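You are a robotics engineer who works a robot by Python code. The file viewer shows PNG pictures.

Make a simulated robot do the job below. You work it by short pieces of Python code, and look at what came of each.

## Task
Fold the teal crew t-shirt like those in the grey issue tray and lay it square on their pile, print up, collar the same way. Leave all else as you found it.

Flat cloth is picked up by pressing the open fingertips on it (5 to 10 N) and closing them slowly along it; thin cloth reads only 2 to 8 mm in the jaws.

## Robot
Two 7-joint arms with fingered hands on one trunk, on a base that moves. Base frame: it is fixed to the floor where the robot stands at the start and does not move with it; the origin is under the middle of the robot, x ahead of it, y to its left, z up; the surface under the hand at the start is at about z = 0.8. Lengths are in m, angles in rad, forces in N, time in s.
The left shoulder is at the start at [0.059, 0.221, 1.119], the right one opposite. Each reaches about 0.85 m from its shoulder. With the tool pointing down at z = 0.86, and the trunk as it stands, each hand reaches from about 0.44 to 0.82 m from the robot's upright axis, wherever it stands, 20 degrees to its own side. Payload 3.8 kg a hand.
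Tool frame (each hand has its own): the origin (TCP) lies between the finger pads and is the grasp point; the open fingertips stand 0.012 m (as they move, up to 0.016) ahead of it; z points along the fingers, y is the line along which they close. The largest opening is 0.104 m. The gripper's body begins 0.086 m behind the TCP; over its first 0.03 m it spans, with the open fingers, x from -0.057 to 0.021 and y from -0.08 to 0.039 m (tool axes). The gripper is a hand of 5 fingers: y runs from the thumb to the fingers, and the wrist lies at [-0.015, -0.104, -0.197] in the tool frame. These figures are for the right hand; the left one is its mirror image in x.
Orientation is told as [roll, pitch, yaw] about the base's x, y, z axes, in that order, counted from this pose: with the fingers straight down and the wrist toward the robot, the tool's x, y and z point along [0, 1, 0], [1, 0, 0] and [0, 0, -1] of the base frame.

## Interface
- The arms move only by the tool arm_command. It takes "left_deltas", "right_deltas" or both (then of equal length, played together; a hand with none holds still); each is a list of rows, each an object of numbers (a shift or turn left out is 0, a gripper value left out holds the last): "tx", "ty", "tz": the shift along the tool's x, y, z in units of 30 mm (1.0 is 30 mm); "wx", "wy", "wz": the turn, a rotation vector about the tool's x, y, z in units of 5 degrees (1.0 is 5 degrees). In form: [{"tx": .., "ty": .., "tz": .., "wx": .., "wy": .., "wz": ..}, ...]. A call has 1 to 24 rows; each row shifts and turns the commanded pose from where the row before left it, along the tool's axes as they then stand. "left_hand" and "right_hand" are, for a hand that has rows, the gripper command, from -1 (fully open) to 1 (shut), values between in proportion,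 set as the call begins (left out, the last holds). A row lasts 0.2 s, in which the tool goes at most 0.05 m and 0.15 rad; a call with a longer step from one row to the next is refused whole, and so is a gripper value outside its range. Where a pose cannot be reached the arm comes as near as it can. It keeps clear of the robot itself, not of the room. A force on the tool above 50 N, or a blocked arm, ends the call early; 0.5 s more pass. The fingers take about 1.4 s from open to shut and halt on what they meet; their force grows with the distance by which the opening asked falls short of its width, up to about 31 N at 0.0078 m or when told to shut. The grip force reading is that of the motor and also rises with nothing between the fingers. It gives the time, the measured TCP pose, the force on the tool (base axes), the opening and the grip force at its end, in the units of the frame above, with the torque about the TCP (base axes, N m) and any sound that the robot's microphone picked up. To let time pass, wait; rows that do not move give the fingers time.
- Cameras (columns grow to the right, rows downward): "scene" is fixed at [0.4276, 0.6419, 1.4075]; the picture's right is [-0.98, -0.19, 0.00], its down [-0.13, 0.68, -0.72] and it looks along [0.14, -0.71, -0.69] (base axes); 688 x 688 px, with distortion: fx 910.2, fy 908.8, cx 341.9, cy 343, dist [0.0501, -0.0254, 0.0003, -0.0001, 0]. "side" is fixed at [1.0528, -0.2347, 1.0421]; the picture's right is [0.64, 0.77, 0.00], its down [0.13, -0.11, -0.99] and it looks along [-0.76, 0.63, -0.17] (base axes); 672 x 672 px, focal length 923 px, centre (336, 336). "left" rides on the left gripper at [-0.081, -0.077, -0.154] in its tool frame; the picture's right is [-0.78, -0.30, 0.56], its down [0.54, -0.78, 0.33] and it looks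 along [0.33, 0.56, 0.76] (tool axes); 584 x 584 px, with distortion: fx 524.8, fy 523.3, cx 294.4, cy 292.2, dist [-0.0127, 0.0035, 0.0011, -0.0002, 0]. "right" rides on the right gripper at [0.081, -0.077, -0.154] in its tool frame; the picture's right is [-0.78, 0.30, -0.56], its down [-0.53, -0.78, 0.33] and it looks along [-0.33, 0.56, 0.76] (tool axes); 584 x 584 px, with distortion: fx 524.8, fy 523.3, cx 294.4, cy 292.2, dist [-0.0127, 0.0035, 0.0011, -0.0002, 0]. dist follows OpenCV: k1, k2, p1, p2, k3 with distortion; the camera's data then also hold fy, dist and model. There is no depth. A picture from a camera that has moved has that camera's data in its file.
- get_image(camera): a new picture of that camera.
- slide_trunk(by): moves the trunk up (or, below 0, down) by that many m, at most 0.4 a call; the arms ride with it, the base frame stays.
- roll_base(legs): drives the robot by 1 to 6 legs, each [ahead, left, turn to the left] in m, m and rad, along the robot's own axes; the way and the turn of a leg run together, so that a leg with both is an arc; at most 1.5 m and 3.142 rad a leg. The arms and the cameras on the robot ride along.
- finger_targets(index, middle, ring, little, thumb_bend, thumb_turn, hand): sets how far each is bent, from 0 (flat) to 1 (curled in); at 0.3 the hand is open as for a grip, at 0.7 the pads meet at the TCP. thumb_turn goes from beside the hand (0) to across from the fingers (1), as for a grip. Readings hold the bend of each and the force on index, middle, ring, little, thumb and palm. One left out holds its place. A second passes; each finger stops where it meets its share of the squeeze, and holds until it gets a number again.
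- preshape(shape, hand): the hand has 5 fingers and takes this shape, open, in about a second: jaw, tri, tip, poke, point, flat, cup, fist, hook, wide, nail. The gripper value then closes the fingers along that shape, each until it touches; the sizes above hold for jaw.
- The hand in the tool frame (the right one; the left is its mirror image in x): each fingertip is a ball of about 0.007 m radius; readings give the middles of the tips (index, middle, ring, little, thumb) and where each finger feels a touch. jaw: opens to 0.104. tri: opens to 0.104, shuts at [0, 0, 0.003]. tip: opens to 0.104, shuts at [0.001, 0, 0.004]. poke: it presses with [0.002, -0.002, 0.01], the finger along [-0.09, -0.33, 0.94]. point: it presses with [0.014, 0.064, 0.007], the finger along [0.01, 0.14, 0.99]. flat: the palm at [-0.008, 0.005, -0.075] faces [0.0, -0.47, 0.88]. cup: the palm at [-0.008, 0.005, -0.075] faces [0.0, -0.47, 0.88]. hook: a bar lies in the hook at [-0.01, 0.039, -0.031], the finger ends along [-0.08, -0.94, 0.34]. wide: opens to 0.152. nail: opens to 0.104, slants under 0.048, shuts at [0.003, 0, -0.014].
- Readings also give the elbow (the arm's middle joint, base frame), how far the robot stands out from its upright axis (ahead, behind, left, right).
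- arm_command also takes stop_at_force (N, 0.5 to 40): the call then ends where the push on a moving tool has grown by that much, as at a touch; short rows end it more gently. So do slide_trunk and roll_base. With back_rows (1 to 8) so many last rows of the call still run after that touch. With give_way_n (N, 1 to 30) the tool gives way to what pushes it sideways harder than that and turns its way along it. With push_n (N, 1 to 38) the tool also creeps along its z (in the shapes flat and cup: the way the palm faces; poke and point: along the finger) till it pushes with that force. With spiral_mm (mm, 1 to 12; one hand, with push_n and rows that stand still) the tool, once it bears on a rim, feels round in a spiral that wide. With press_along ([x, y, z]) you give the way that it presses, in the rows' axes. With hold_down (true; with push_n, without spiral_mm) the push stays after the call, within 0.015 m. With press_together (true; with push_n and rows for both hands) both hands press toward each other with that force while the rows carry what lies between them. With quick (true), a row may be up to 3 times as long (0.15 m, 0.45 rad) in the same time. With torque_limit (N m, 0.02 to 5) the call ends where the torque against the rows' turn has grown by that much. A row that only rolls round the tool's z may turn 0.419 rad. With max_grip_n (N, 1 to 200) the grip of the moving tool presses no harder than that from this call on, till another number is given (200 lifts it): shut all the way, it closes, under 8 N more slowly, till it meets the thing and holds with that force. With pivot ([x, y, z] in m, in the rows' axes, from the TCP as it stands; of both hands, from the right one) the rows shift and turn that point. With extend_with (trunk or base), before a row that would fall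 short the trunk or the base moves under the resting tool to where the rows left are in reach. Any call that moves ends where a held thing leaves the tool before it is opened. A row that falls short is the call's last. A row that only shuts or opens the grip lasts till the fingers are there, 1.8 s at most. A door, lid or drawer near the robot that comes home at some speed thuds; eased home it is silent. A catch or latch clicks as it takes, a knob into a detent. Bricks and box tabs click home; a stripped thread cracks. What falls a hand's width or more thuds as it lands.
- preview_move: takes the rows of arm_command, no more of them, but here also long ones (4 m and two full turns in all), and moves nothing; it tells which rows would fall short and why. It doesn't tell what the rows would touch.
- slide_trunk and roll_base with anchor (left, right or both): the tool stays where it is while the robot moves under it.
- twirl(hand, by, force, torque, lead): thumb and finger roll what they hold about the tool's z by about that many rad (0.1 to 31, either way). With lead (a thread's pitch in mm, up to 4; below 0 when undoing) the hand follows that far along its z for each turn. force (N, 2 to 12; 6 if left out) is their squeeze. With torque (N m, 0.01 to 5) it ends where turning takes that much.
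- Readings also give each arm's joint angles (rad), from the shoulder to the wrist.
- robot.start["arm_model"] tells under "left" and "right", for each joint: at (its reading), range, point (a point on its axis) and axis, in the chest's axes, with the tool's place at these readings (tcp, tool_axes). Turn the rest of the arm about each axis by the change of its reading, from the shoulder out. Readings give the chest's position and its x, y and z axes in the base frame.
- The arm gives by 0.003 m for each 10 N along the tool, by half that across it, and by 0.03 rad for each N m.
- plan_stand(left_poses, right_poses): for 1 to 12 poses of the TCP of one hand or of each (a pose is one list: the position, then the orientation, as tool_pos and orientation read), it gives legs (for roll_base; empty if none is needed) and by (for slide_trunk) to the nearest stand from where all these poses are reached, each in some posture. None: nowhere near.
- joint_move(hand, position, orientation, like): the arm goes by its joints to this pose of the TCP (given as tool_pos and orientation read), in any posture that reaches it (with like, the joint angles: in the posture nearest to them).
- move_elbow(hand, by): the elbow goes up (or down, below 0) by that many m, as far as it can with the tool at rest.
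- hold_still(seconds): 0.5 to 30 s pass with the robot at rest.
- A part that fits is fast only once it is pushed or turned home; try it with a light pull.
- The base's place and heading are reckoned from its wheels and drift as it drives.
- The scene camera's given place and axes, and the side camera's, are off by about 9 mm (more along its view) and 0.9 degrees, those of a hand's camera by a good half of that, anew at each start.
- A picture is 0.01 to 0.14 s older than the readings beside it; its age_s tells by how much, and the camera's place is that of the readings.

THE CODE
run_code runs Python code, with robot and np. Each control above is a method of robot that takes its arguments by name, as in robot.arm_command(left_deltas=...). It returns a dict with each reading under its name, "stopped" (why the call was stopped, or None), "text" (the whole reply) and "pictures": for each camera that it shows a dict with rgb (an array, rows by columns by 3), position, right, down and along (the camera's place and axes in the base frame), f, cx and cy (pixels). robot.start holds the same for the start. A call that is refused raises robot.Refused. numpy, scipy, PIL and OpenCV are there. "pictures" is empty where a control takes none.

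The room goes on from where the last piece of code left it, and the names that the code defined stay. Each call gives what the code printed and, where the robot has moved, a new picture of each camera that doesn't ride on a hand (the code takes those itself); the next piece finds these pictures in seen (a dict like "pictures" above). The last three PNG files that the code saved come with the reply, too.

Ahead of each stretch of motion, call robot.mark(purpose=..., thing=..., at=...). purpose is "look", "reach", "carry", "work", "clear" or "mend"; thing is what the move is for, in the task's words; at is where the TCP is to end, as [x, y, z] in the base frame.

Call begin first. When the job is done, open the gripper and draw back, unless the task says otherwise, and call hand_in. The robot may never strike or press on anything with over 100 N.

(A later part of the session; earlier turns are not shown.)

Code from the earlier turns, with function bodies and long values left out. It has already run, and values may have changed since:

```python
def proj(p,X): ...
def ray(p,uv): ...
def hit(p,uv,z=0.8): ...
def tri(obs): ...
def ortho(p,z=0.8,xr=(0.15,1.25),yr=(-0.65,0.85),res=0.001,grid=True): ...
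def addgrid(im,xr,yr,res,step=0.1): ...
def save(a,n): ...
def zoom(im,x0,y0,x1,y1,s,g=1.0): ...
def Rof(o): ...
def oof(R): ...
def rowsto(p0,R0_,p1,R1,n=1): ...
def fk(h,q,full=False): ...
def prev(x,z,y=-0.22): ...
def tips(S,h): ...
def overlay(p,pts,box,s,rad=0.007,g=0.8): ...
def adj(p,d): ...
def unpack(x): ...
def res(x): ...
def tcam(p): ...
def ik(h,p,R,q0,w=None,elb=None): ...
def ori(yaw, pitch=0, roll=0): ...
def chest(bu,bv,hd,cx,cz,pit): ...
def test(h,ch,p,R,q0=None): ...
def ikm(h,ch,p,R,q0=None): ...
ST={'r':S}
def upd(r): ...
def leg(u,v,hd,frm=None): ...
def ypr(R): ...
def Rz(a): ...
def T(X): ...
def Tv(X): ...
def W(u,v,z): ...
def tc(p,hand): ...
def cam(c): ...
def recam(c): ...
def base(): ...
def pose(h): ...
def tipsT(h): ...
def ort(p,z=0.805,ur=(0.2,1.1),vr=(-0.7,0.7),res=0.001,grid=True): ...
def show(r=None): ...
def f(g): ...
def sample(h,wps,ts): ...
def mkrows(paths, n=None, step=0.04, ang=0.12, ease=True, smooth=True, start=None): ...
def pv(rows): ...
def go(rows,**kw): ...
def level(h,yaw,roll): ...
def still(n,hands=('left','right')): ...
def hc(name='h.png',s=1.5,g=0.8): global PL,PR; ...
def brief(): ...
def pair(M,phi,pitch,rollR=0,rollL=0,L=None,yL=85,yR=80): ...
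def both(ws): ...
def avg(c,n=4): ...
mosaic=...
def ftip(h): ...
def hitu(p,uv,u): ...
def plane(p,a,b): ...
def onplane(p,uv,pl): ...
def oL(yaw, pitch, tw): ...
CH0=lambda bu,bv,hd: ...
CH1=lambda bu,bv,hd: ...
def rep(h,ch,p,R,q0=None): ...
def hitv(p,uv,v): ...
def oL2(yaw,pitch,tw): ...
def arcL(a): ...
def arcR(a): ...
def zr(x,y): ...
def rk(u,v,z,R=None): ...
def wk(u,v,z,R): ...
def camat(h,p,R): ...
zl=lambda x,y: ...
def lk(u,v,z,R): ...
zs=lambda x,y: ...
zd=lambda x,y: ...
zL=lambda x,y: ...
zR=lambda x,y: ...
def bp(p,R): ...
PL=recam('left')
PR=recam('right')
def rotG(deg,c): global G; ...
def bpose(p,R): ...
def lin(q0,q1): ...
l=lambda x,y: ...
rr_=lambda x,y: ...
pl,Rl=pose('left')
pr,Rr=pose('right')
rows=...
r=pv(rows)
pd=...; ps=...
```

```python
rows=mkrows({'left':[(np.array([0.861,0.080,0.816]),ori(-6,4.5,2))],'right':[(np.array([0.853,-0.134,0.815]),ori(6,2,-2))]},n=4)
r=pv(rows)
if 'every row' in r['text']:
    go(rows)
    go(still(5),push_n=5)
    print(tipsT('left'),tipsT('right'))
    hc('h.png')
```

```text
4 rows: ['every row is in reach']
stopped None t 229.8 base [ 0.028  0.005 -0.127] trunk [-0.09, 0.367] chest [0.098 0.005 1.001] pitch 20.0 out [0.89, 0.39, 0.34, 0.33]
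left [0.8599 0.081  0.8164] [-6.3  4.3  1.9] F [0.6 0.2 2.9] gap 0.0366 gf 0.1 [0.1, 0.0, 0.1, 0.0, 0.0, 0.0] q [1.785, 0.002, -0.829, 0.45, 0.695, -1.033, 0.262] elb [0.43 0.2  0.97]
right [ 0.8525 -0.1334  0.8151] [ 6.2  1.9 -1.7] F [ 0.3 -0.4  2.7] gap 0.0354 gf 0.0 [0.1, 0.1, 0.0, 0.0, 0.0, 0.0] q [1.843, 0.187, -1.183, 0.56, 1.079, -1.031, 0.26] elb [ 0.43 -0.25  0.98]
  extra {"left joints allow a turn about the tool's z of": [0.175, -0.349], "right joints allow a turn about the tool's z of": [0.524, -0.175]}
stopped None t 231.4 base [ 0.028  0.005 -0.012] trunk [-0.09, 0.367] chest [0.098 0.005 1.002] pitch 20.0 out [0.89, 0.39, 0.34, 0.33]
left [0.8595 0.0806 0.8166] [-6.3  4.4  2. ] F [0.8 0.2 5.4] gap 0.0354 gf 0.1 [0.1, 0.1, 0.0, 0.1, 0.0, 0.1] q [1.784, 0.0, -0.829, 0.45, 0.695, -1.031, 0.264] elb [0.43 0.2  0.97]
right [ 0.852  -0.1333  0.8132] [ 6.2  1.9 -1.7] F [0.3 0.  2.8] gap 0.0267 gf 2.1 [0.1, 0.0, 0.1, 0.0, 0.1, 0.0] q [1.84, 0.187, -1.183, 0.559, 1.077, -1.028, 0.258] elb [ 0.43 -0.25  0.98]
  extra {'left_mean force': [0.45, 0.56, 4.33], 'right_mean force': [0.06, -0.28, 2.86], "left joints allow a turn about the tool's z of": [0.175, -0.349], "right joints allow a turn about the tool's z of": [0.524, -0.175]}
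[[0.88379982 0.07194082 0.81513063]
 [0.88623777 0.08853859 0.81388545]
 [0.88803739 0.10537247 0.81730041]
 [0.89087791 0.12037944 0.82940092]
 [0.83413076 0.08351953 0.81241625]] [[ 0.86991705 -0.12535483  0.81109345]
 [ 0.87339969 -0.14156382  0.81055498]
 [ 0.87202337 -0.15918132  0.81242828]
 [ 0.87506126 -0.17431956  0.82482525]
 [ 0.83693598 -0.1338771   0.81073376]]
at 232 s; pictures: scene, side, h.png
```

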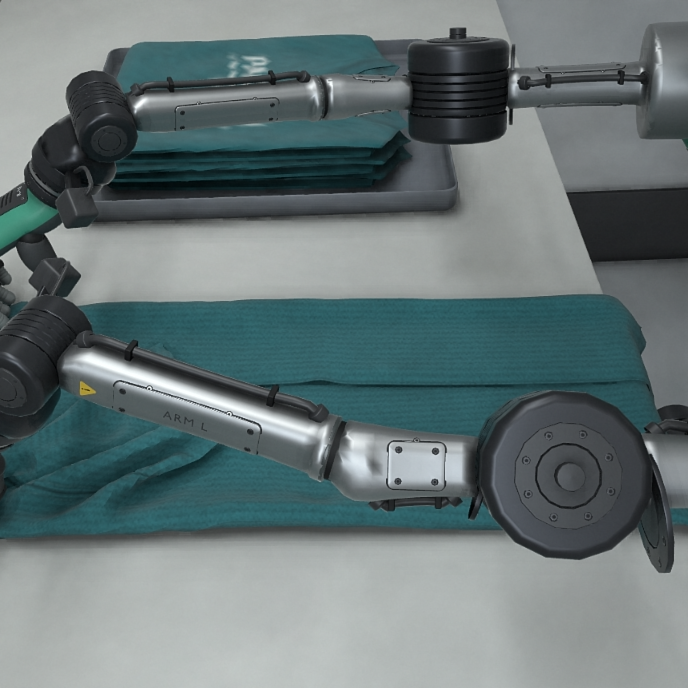

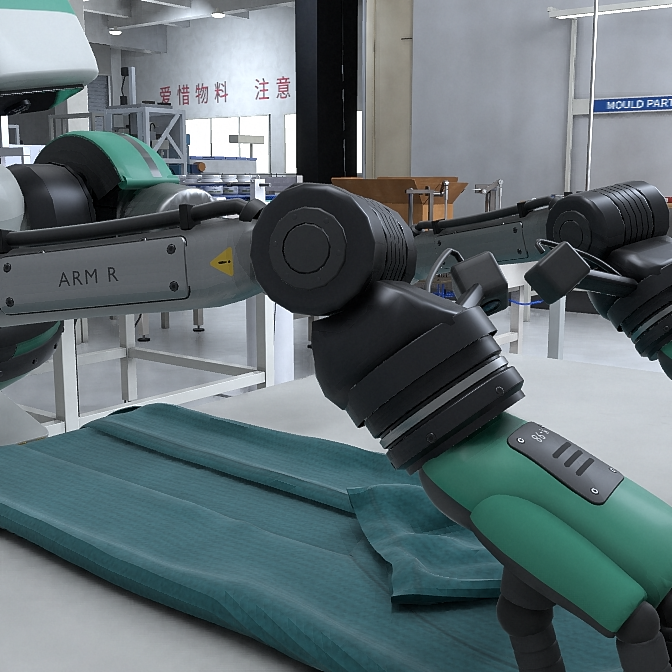

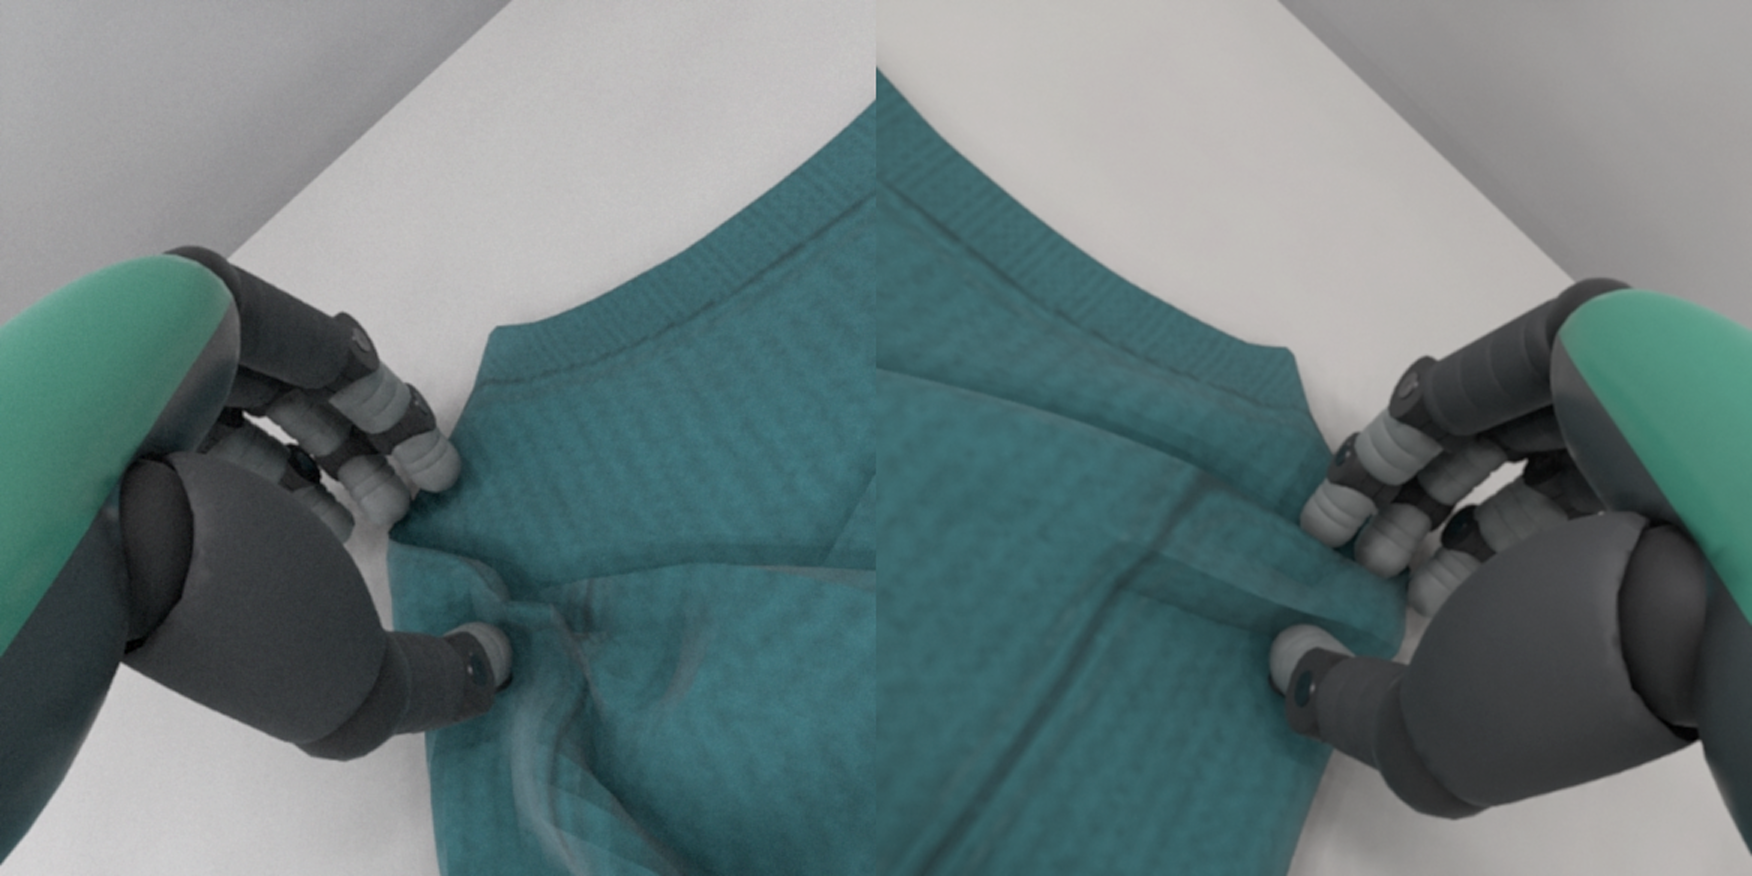

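```python
pl,Rl=pose('left');pr,Rr=pose('right')
rows=mkrows({'left':[(pl+[-0.007,0,-0.002],ori(-6,1,2))],'right':[(pr+[-0.004,0,-0.0005],ori(6,1,-1.7))]},n=4,ease=False)
pv(rows)
go(rows,left_hand=0.58,right_hand=0.62,push_n=5)
pl,Rl=pose('left');pr,Rr=pose('right')
rows=mkrows({'left':[(pl+[-0.008,0,0],Rl)],'right':[(pr+[-0.007,0,0],Rr)]},n=3,ease=False)
for k in rows: rows[k]+=[{'tx':0.0}]*3
go(rows,left_hand=1,right_hand=1,push_n=4)
print(tipsT('left'),tipsT('right'))
hc('h.png')
```

```text
4 rows: ['every row is in reach']
stopped None t 233.0 base [ 0.028  0.005 -0.012] trunk [-0.09, 0.367] chest [0.098 0.005 1.002] pitch 20.0 out [0.88, 0.39, 0.34, 0.33]
left [0.8527 0.0802 0.8129] [-6.1  1.1  1.8] F [ 1.1 -0.3  2.2] gap 0.0153 gf 3.6 [0.1, 0.1, 0.0, 0.0, 0.1, 0.0] q [1.838, -0.059, -0.815, 0.311, 0.716, -1.045, 0.215] elb [0.43 0.19 0.98]
right [ 0.8492 -0.1331  0.8121] [ 5.8  1.2 -1.8] F [1.4 0.1 5.4] gap 0.0144 gf 1.4 [0.0, 0.0, 0.0, 0.0, 0.0, 0.1] q [1.838, 0.19, -1.185, 0.571, 1.073, -1.044, 0.276] elb [ 0.43 -0.25  0.98]
  extra {"left joints allow a turn about the tool's z of": [0.0, -0.175], "right joints allow a turn about the tool's z of": [0.524, -0.175]}
stopped None t 234.9 base [ 0.028  0.005 -0.127] trunk [-0.09, 0.367] chest [0.098 0.004 1.002] pitch 20.0 out [0.87, 0.39, 0.34, 0.34]
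left [0.8448 0.0798 0.8125] [-6.   1.1  1.8] F [ 0.4 -1.   3.7] gap 0.0048 gf 31.1 [0.1, 0.1, 0.0, 0.1, 0.0, 0.0] q [1.761, 0.026, -0.831, 0.531, 0.691, -1.122, 0.295] elb [0.43 0.21 0.96]
right [ 0.8417 -0.1339  0.8122] [ 5.8  1.3 -1.8] F [ 1.1 -0.6  5.5] gap 0.0051 gf 31.6 [0.0, 0.0, 0.0, 0.1, 0.0, 0.0] q [1.819, 0.248, -1.19, 0.686, 1.056, -1.066, 0.332] elb [ 0.42 -0.26  0.97]
  extra {'left_mean force': [0.89, 0.07, 3.72], 'right_mean force': [1.0, 0.63, 4.85], "left joints allow a turn about the tool's z of": [0.349, -0.349], "right joints allow a turn about the tool's z of": [0.698, -0.349]}
[[0.85674249 0.07239342 0.80882803]
 [0.85498564 0.09009535 0.80911982]
 [0.85268943 0.10793839 0.81210033]
 [0.85574708 0.12174036 0.82310244]
 [0.84378483 0.07891186 0.81241396]] [[ 0.85203162 -0.12476517  0.8089029 ]
 [ 0.85439795 -0.14389318  0.80761458]
 [ 0.84926945 -0.16073569  0.81175803]
 [ 0.85259327 -0.17622582  0.82271834]
 [ 0.83903904 -0.1323381   0.81259798]]
at 235 s; pictures: scene, side, h.png
```

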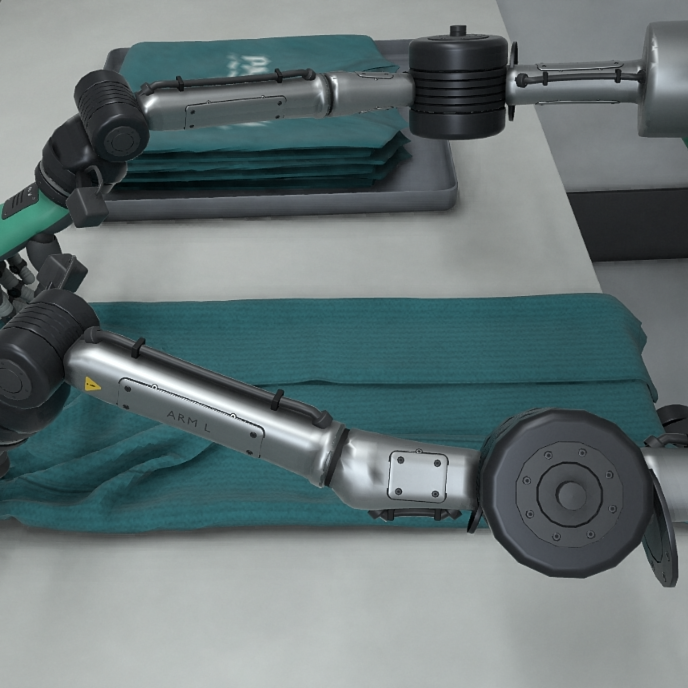

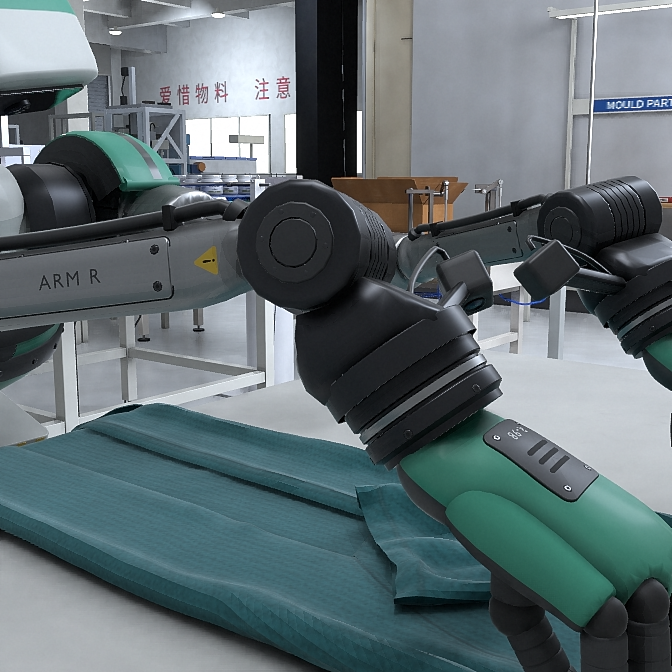

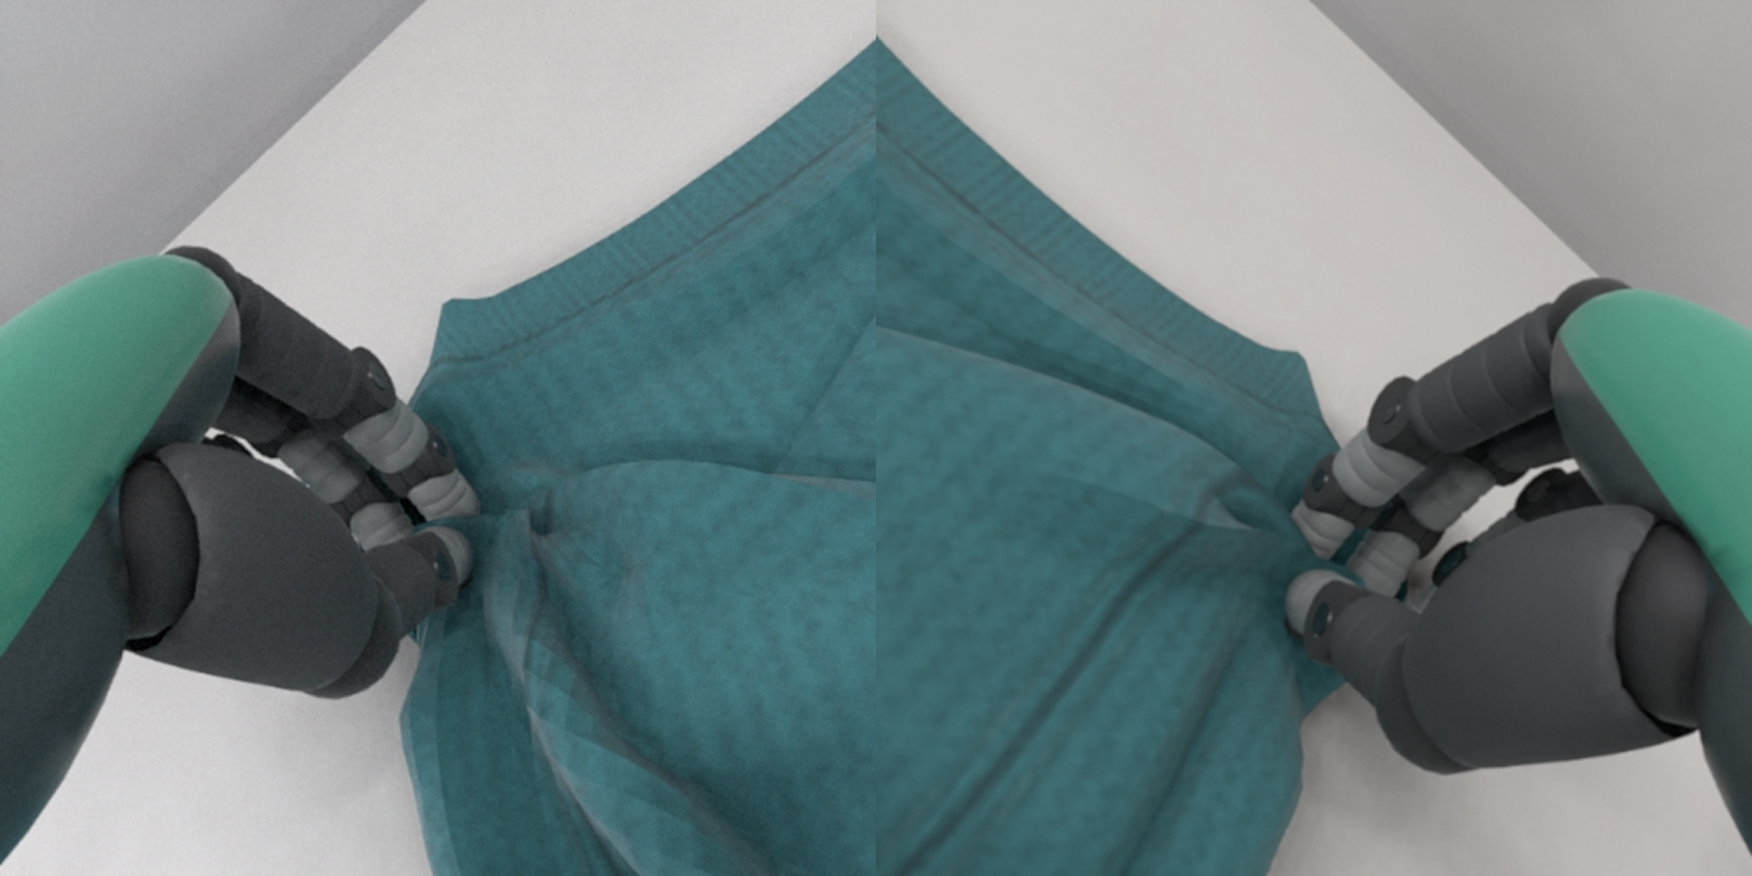

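```python
pl,Rl=pose('left');pr,Rr=pose('right')
robot.mark(purpose='work',thing='teal crew t-shirt: fold the collar half over the hem half',at=W(0.235,0.085,0.83).tolist())
rows=mkrows({'left':[(pl+[-0.004,0,0.025],Rl),(np.array([0.80,0.083,0.925]),ori(-8,6,2))],'right':[(pr+[-0.004,0,0.025],Rr),(np.array([0.797,-0.135,0.925]),ori(8,6,-2))]},step=0.02)
r=pv(rows)
if 'every row' in r['text']:
    go(rows)
    ps=cam('scene');pd=cam('side');hc('h.png')
```

```text
8 rows: ['every row is in reach']
stopped None t 237.8 base [ 0.028  0.005 -0.127] trunk [-0.09, 0.367] chest [0.099 0.004 1.001] pitch 20.1 out [0.82, 0.39, 0.34, 0.41]
left [0.7999 0.0833 0.9233] [-7.6  5.8  1.8] F [ 0.6 -0.2  0.3] gap 0.003 gf 30.9 [0.1, 0.0, 0.0, 0.0, 0.0, 0.0] q [1.745, 0.216, -0.773, 1.054, 0.681, -1.408, 0.422] elb [0.43 0.27 0.96]
right [ 0.7981 -0.1345  0.9219] [ 7.8  5.7 -2.1] F [0.3 0.1 0.1] gap 0.0009 gf 30.7 [0.0, 0.1, 0.1, 0.1, 0.0, 0.0] q [1.908, 0.463, -1.147, 1.11, 1.068, -1.25, 0.468] elb [ 0.41 -0.32  1.  ]
  extra {"left joints allow a turn about the tool's z of": [0.873, -1.047], "right joints allow a turn about the tool's z of": [1.222, -0.873]}
at 238 s; pictures: scene, side, h.png
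```

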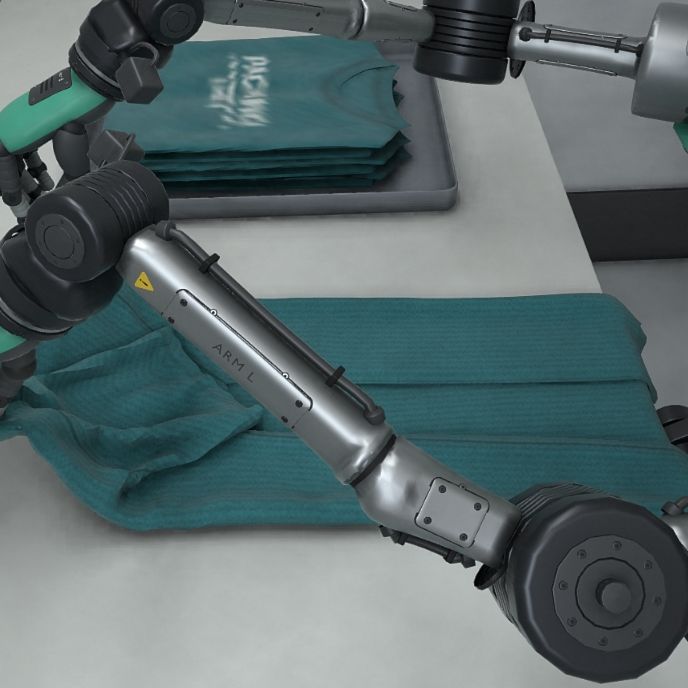

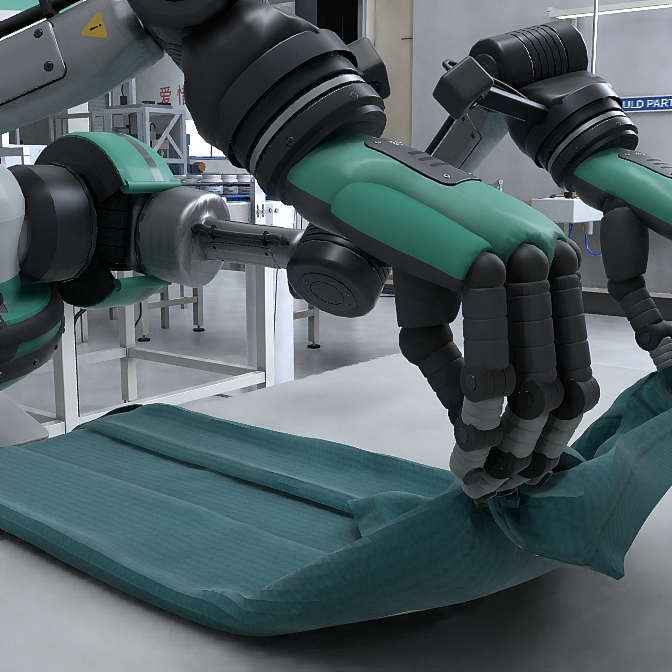

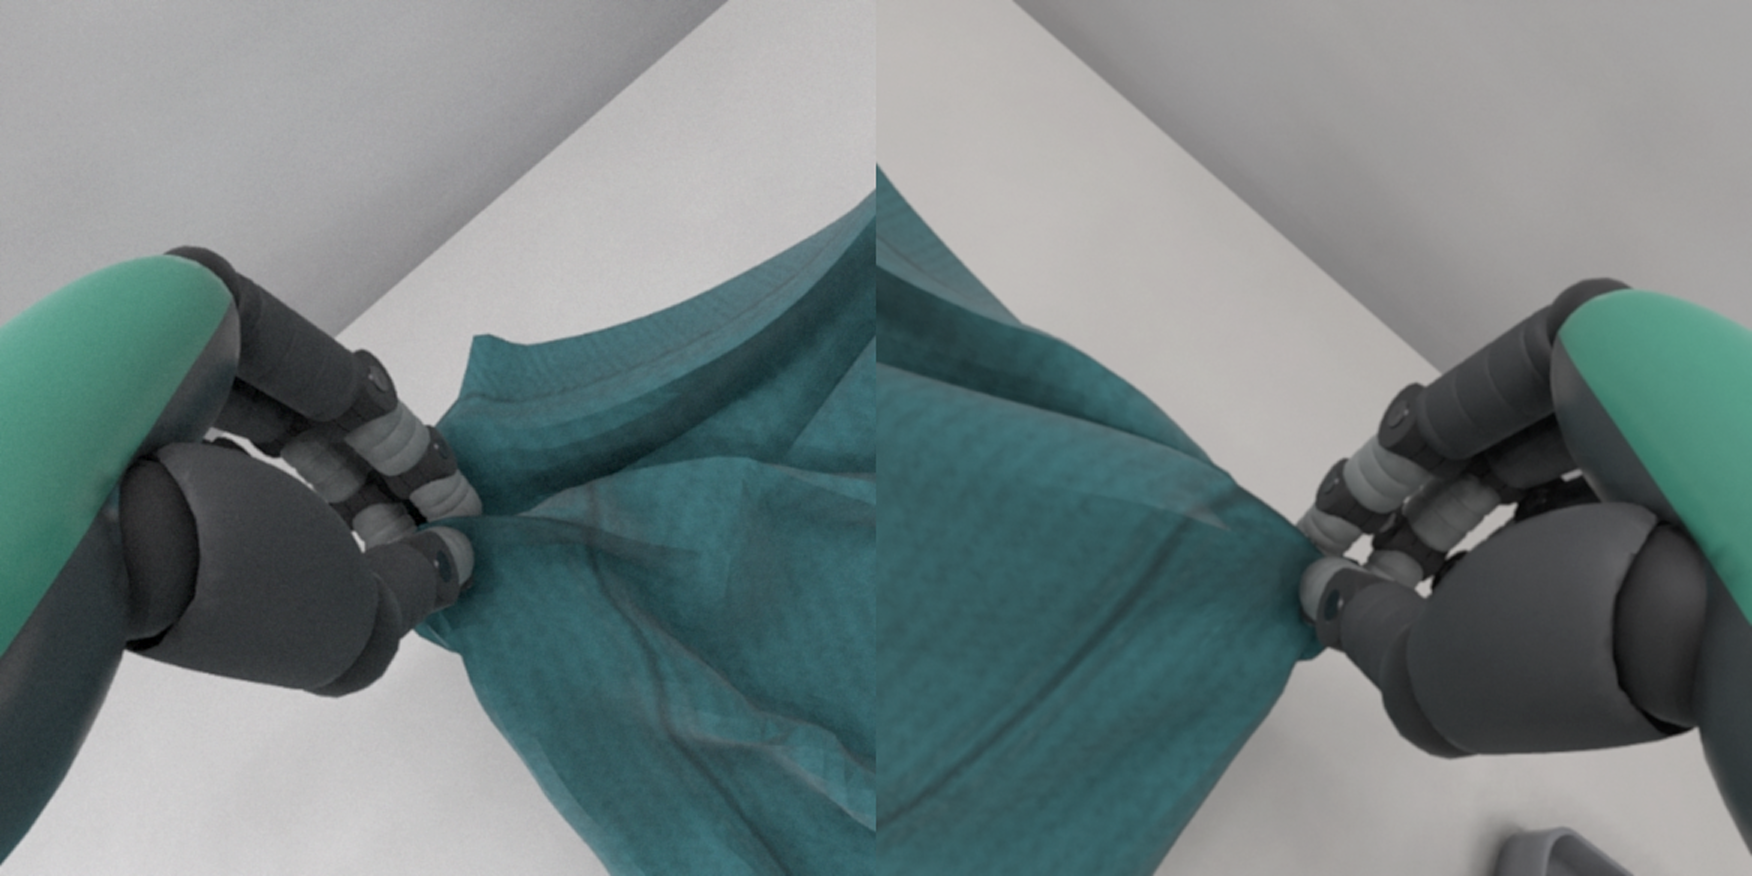

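```python
rows=mkrows({'left':[(np.array([0.73,0.088,0.955]),ori(-8,16,1)),(np.array([0.66,0.09,0.965]),ori(-8,28,0))],'right':[(np.array([0.728,-0.143,0.955]),ori(8,16,-1)),(np.array([0.66,-0.148,0.965]),ori(8,28,0))]},step=0.03)
for hh in ('left','right'):
    print(hh,[np.round(x,2) for x in ikm(hh,chest(*base(),0.070,1.002,20.0),(0.66,0.09 if hh=='left' else -0.148,0.965),ori(-8 if hh=='left' else 8,28,0),np.array(ST['r'][hh+'_joint angles']))[3][[3,5]]])
r=pv(rows)
if 'every row' in r['text']:
    go({k:v[:3] for k,v in rows.items()})
```

```text
left [array([0.37, 0.39, 0.91]), array([0.48, 0.13, 1.09])]
right [array([ 0.31, -0.45,  0.99]), array([ 0.48, -0.19,  1.09])]
6 rows: ['every row is in reach']
stopped None t 239.6 base [ 0.028  0.005 -0.127] trunk [-0.09, 0.367] chest [0.099 0.005 1.001] pitch 20.1 out [0.75, 0.39, 0.4, 0.48]
left [0.7336 0.0875 0.9536] [-8.  15.7  1.2] F [ 0.3 -0.5  0.3] gap 0.003 gf 31.0 [0.0, 0.0, 0.0, 0.1, 0.0, 0.1] q [1.602, 0.424, -0.754, 1.602, 0.632, -1.494, 0.616] elb [0.4  0.33 0.92]
right [ 0.7301 -0.1428  0.9547] [ 8.2 15.6 -0.9] F [ 0.3  0.8 -0.2] gap 0.0009 gf 30.9 [0.1, 0.1, 0.0, 0.1, 0.0, 0.1] q [1.841, 0.74, -1.096, 1.648, 0.958, -1.274, 0.703] elb [ 0.37 -0.39  0.98]
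  extra {"left joints allow a turn about the tool's z of": [1.745, -1.047], "right joints allow a turn about the tool's z of": [2.094, -1.745]}
at 240 s; pictures: scene, side
```

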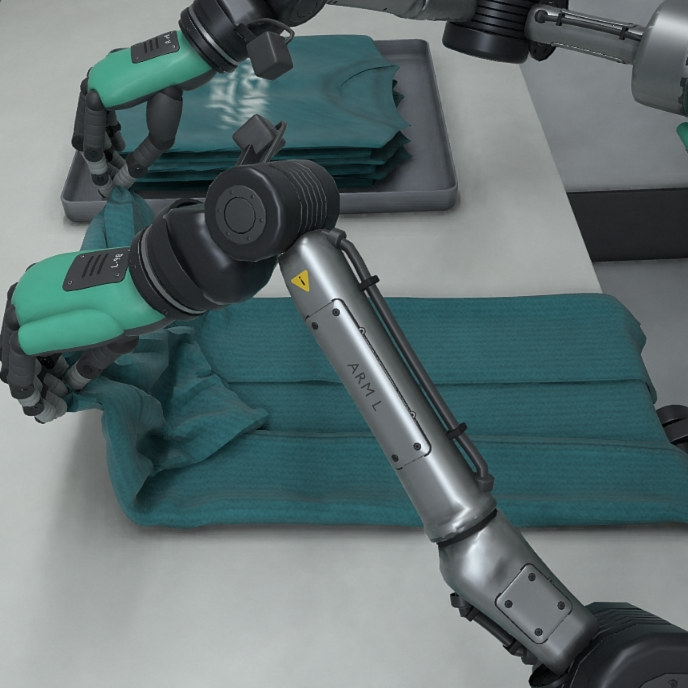

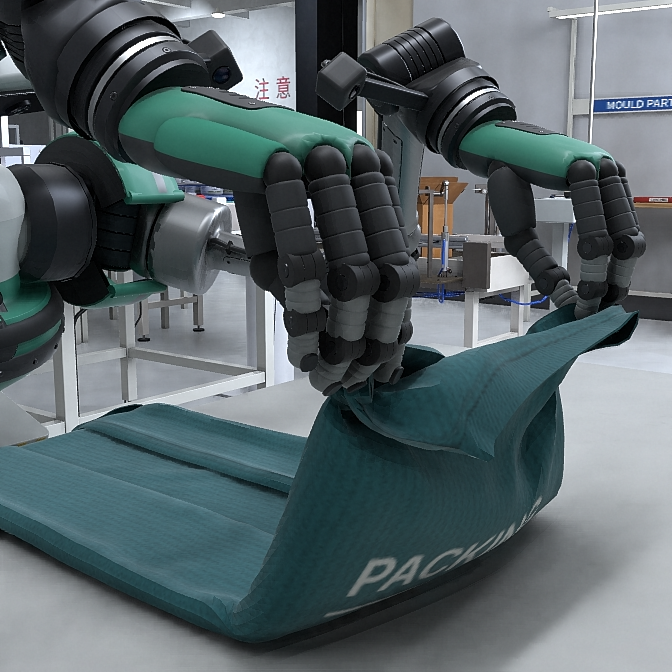

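```python
rows=mkrows({'left':[(np.array([0.665,0.09,0.968]),ori(-8,21,0))],'right':[(np.array([0.665,-0.148,0.968]),ori(8,21,0))]},n=4)
r=pv(rows)
if 'every row' in r['text']:
    go(rows)
    r=upd(robot.slide_trunk(by=0.11));show()
    ps=cam('scene');pd=cam('side');hc('h.png')
```

```text
4 rows: ['every row is in reach']
stopped None t 240.8 base [ 0.028  0.005 -0.012] trunk [-0.09, 0.367] chest [0.098 0.004 1.002] pitch 20.0 out [0.68, 0.39, 0.43, 0.51]
left [0.6646 0.0903 0.9683] [-7.9 20.7  0.1] F [ 0.3 -0.6  0.1] gap 0.003 gf 31.1 [0.0, 0.0, 0.0, 0.0, 0.1, 0.0] q [1.518, 0.532, -0.717, 1.953, 0.59, -1.614, 0.744] elb [0.39 0.36 0.91]
right [ 0.6653 -0.1488  0.9677] [ 7.9 20.7 -0. ] F [ 0.8  0.3 -0.2] gap 0.0009 gf 30.7 [0.1, 0.0, 0.0, 0.0, 0.1, 0.0] q [1.819, 0.922, -1.07, 1.986, 0.911, -1.318, 0.866] elb [ 0.33 -0.43  0.98]
  extra {"left joints allow a turn about the tool's z of": [3.491, -0.698], "right joints allow a turn about the tool's z of": [2.443, -3.316]}
stopped None t 242.9 base [ 0.028  0.005 -0.127] trunk [-0.2, 0.257] chest [0.05  0.005 1.126] pitch 10.0 out [0.68, 0.39, 0.38, 0.46]
left [0.6663 0.0898 1.0765] [-8.  21.1  0.2] F [ 0.3 -0.6  0.4] gap 0.0027 gf 31.2 [0.0, 0.1, 0.0, 0.0, 0.0, 0.0] q [1.204, 0.346, -0.564, 1.789, 0.4, -1.548, 0.531] elb [0.34 0.31 1.  ]
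right [ 0.6663 -0.1487  1.0762] [ 8.  20.7 -0.2] F [ 0.2  0.2 -0.2] gap 0.0009 gf 30.8 [0.1, 0.0, 0.0, 0.1, 0.0, 0.0] q [1.295, 0.656, -0.686, 1.819, 0.675, -1.401, 0.604] elb [ 0.32 -0.38  1.04]
at 244 s; pictures: scene, side, h.png
```

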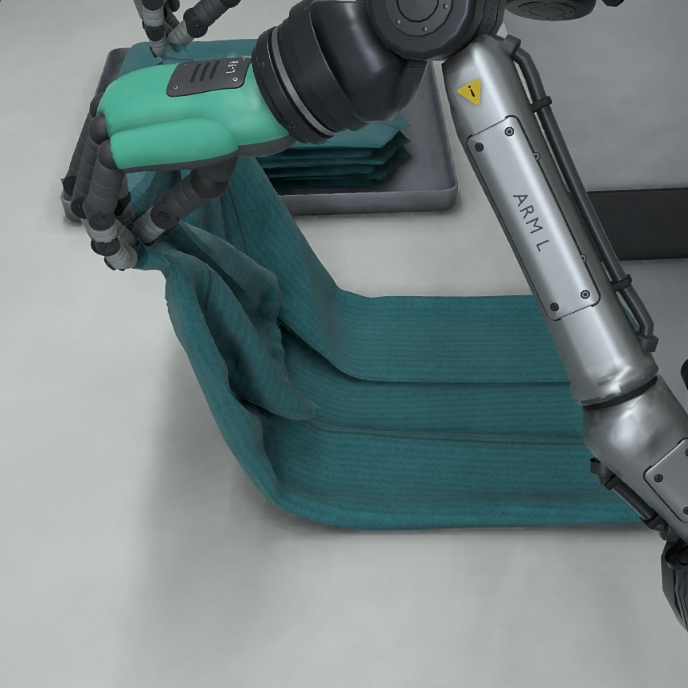

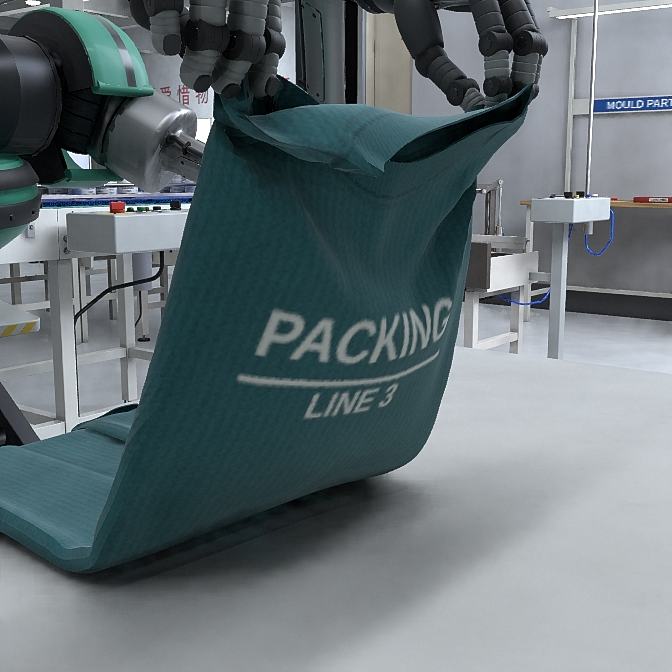

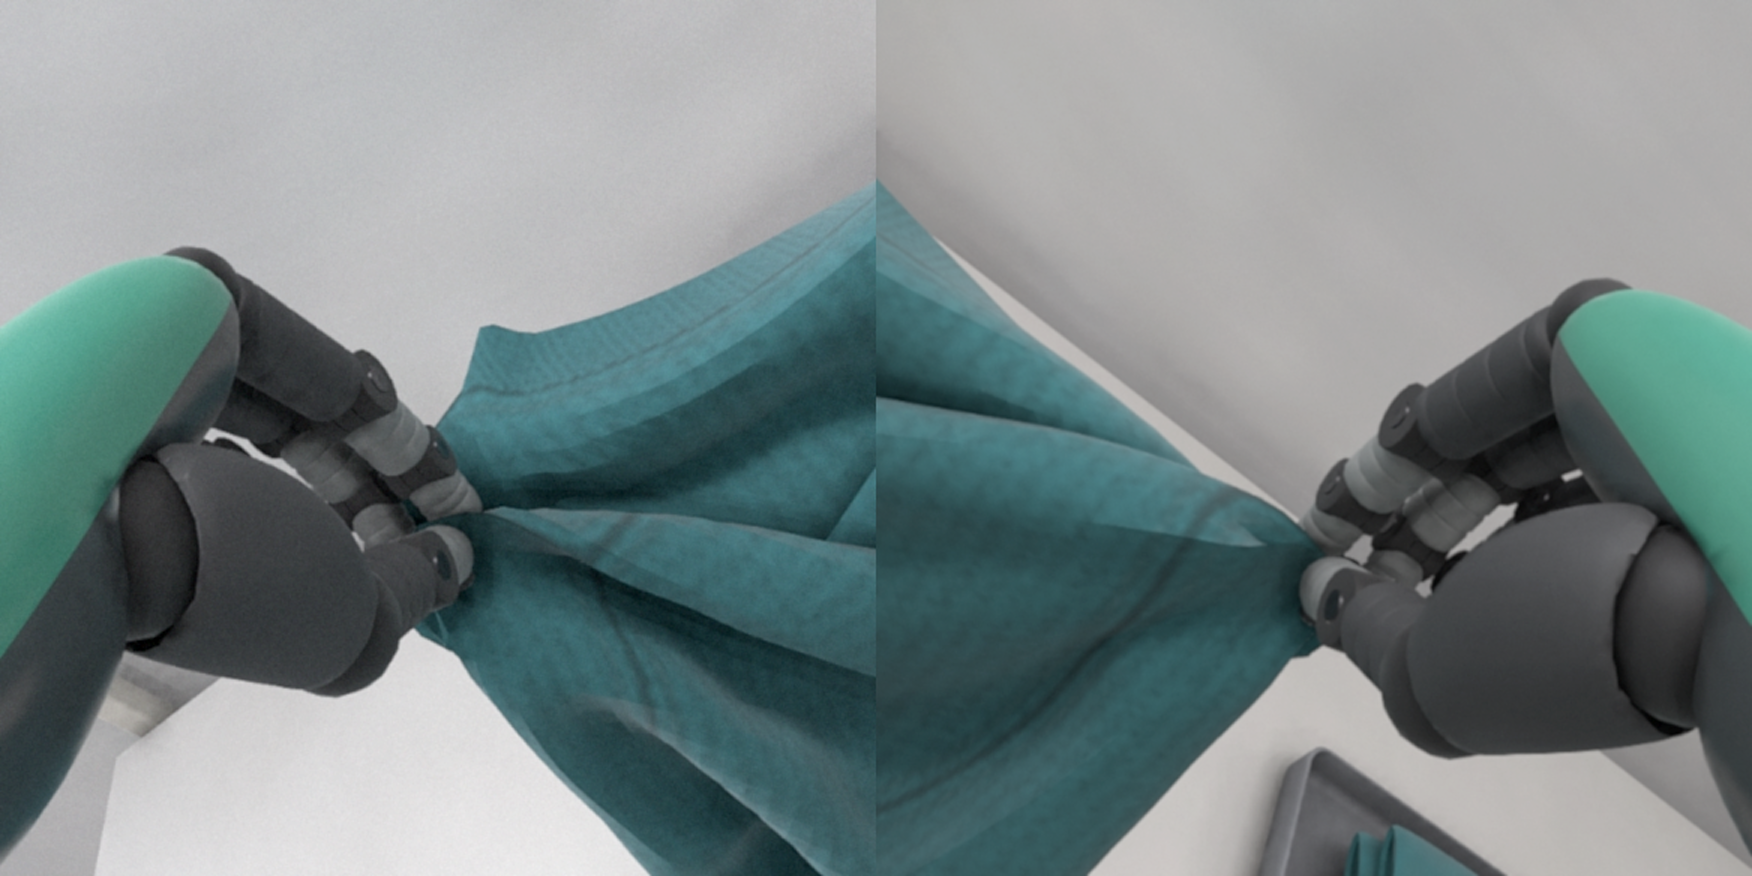

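```python
for db in (0.22,0.25):
    wl=[(np.array([u+db,0.09,z]),ori(-8,p,0)) for u,z,p in [(0.39,1.0,48),(0.32,0.915,68),(0.255,0.85,85),(0.21,0.83,85),(0.22,0.78,85),(0.28,0.79,85)]]
    wr=[(np.array([u+db,-0.148,z]),ori(8,p,0)) for u,z,p in [(0.39,1.0,48),(0.32,0.915,68),(0.255,0.85,85),(0.21,0.83,85),(0.22,0.78,85),(0.28,0.79,85)]]
    pv(mkrows({'left':wl,'right':wr},step=0.045,ang=0.14))
    for hh,w in (('left',wl),('right',wr)):
        q=np.array(ST['r'][hh+'_joint angles'])
        for p,R in w[2::3]:
            q,e,m,pts=ikm(hh,chest(*base(),0.021,1.126,9.9),p,R,q);print(hh,np.round(q,2),round(e,4),round(m,2),np.round(pts[[3,5]]-[db,0,0],2).tolist())
```

```text
13 rows: ['every row is in reach']
left [-0.08  0.51 -0.7   1.89 -2.28 -0.98  2.36] 0.0 0.59 [[-0.17, 0.35, 0.86], [0.05, 0.13, 0.76]]
left [ 0.04  0.43 -0.75  1.6  -2.33 -1.09  2.5 ] 0.0 0.51 [[-0.14, 0.33, 0.85], [0.08, 0.13, 0.7]]
right [-0.14  0.68 -0.61  1.93 -2.22 -1.02  2.47] 0.0 0.53 [[-0.18, -0.39, 0.89], [0.05, -0.19, 0.76]]
right [ 0.12  0.68 -0.87  1.64 -2.13 -1.21  2.52] 0.0 0.48 [[-0.13, -0.38, 0.88], [0.08, -0.19, 0.7]]
13 rows: ['every row is in reach']
left [-0.02  0.45 -0.66  1.83 -2.29 -0.92  2.4 ] 0.0 0.57 [[-0.19, 0.34, 0.85], [0.05, 0.13, 0.76]]
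left [ 0.15  0.43 -0.79  1.53 -2.28 -1.08  2.5 ] 0.0 0.5 [[-0.15, 0.33, 0.84], [0.08, 0.13, 0.7]]
right [-0.03  0.66 -0.63  1.87 -2.18 -0.99  2.48] 0.0 0.52 [[-0.19, -0.38, 0.88], [0.05, -0.19, 0.76]]
right [ 0.26  0.68 -0.96  1.57 -2.05 -1.22  2.52] 0.0 0.48 [[-0.13, -0.38, 0.88], [0.08, -0.19, 0.7]]
at 245 s; pictures: scene, side
```

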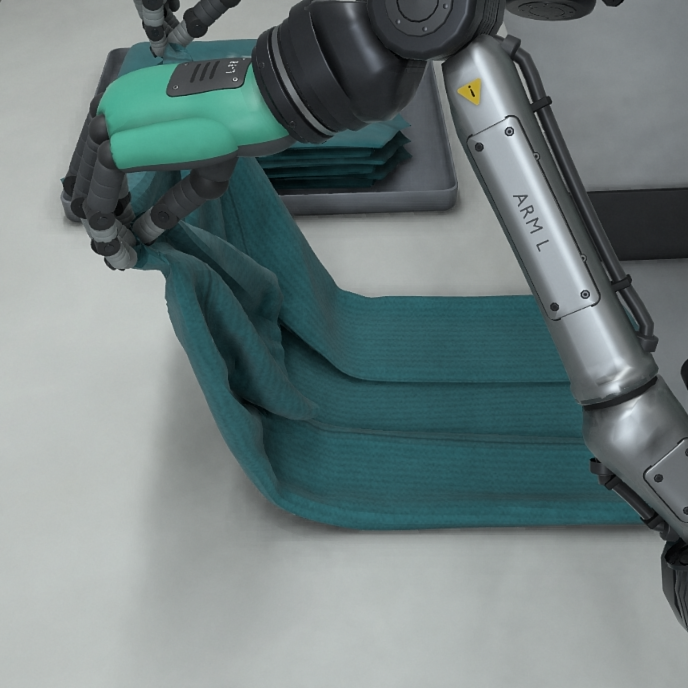

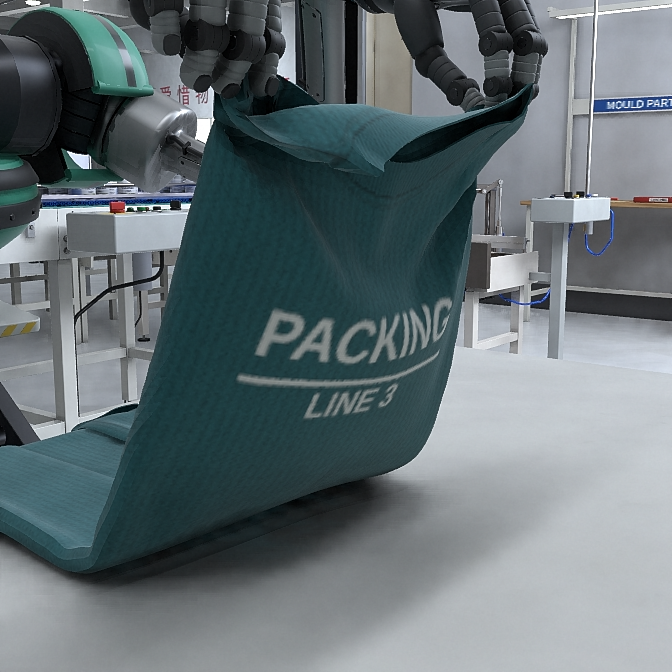

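```python
r=upd(robot.roll_base(legs=[[-0.22,0.0,0.0]]));show()
ps=cam('scene');pd=cam('side');hc('h.png')
```

```text
stopped None t 246.7 base [-0.182  0.008 -0.299] trunk [-0.2, 0.256] chest [-0.165  0.005  1.126] pitch 9.9 out [0.68, 0.38, 0.38, 0.46]
left [0.4515 0.0893 1.0795] [-8.1 21.   0.2] F [ 0.4 -0.4  0.4] gap 0.0027 gf 31.4 [0.0, 0.0, 0.0, 0.0, 0.1, 0.1] q [1.21, 0.344, -0.564, 1.787, 0.403, -1.553, 0.531] elb [0.13 0.31 1.  ]
right [ 0.4517 -0.1487  1.0794] [ 8.  21.  -0.1] F [ 0.4  0.2 -0.2] gap 0.0009 gf 30.4 [0.0, 0.0, 0.0, 0.1, 0.1, 0.0] q [1.299, 0.656, -0.686, 1.82, 0.675, -1.401, 0.606] elb [ 0.1  -0.38  1.04]
at 248 s; pictures: scene, side, h.png
```

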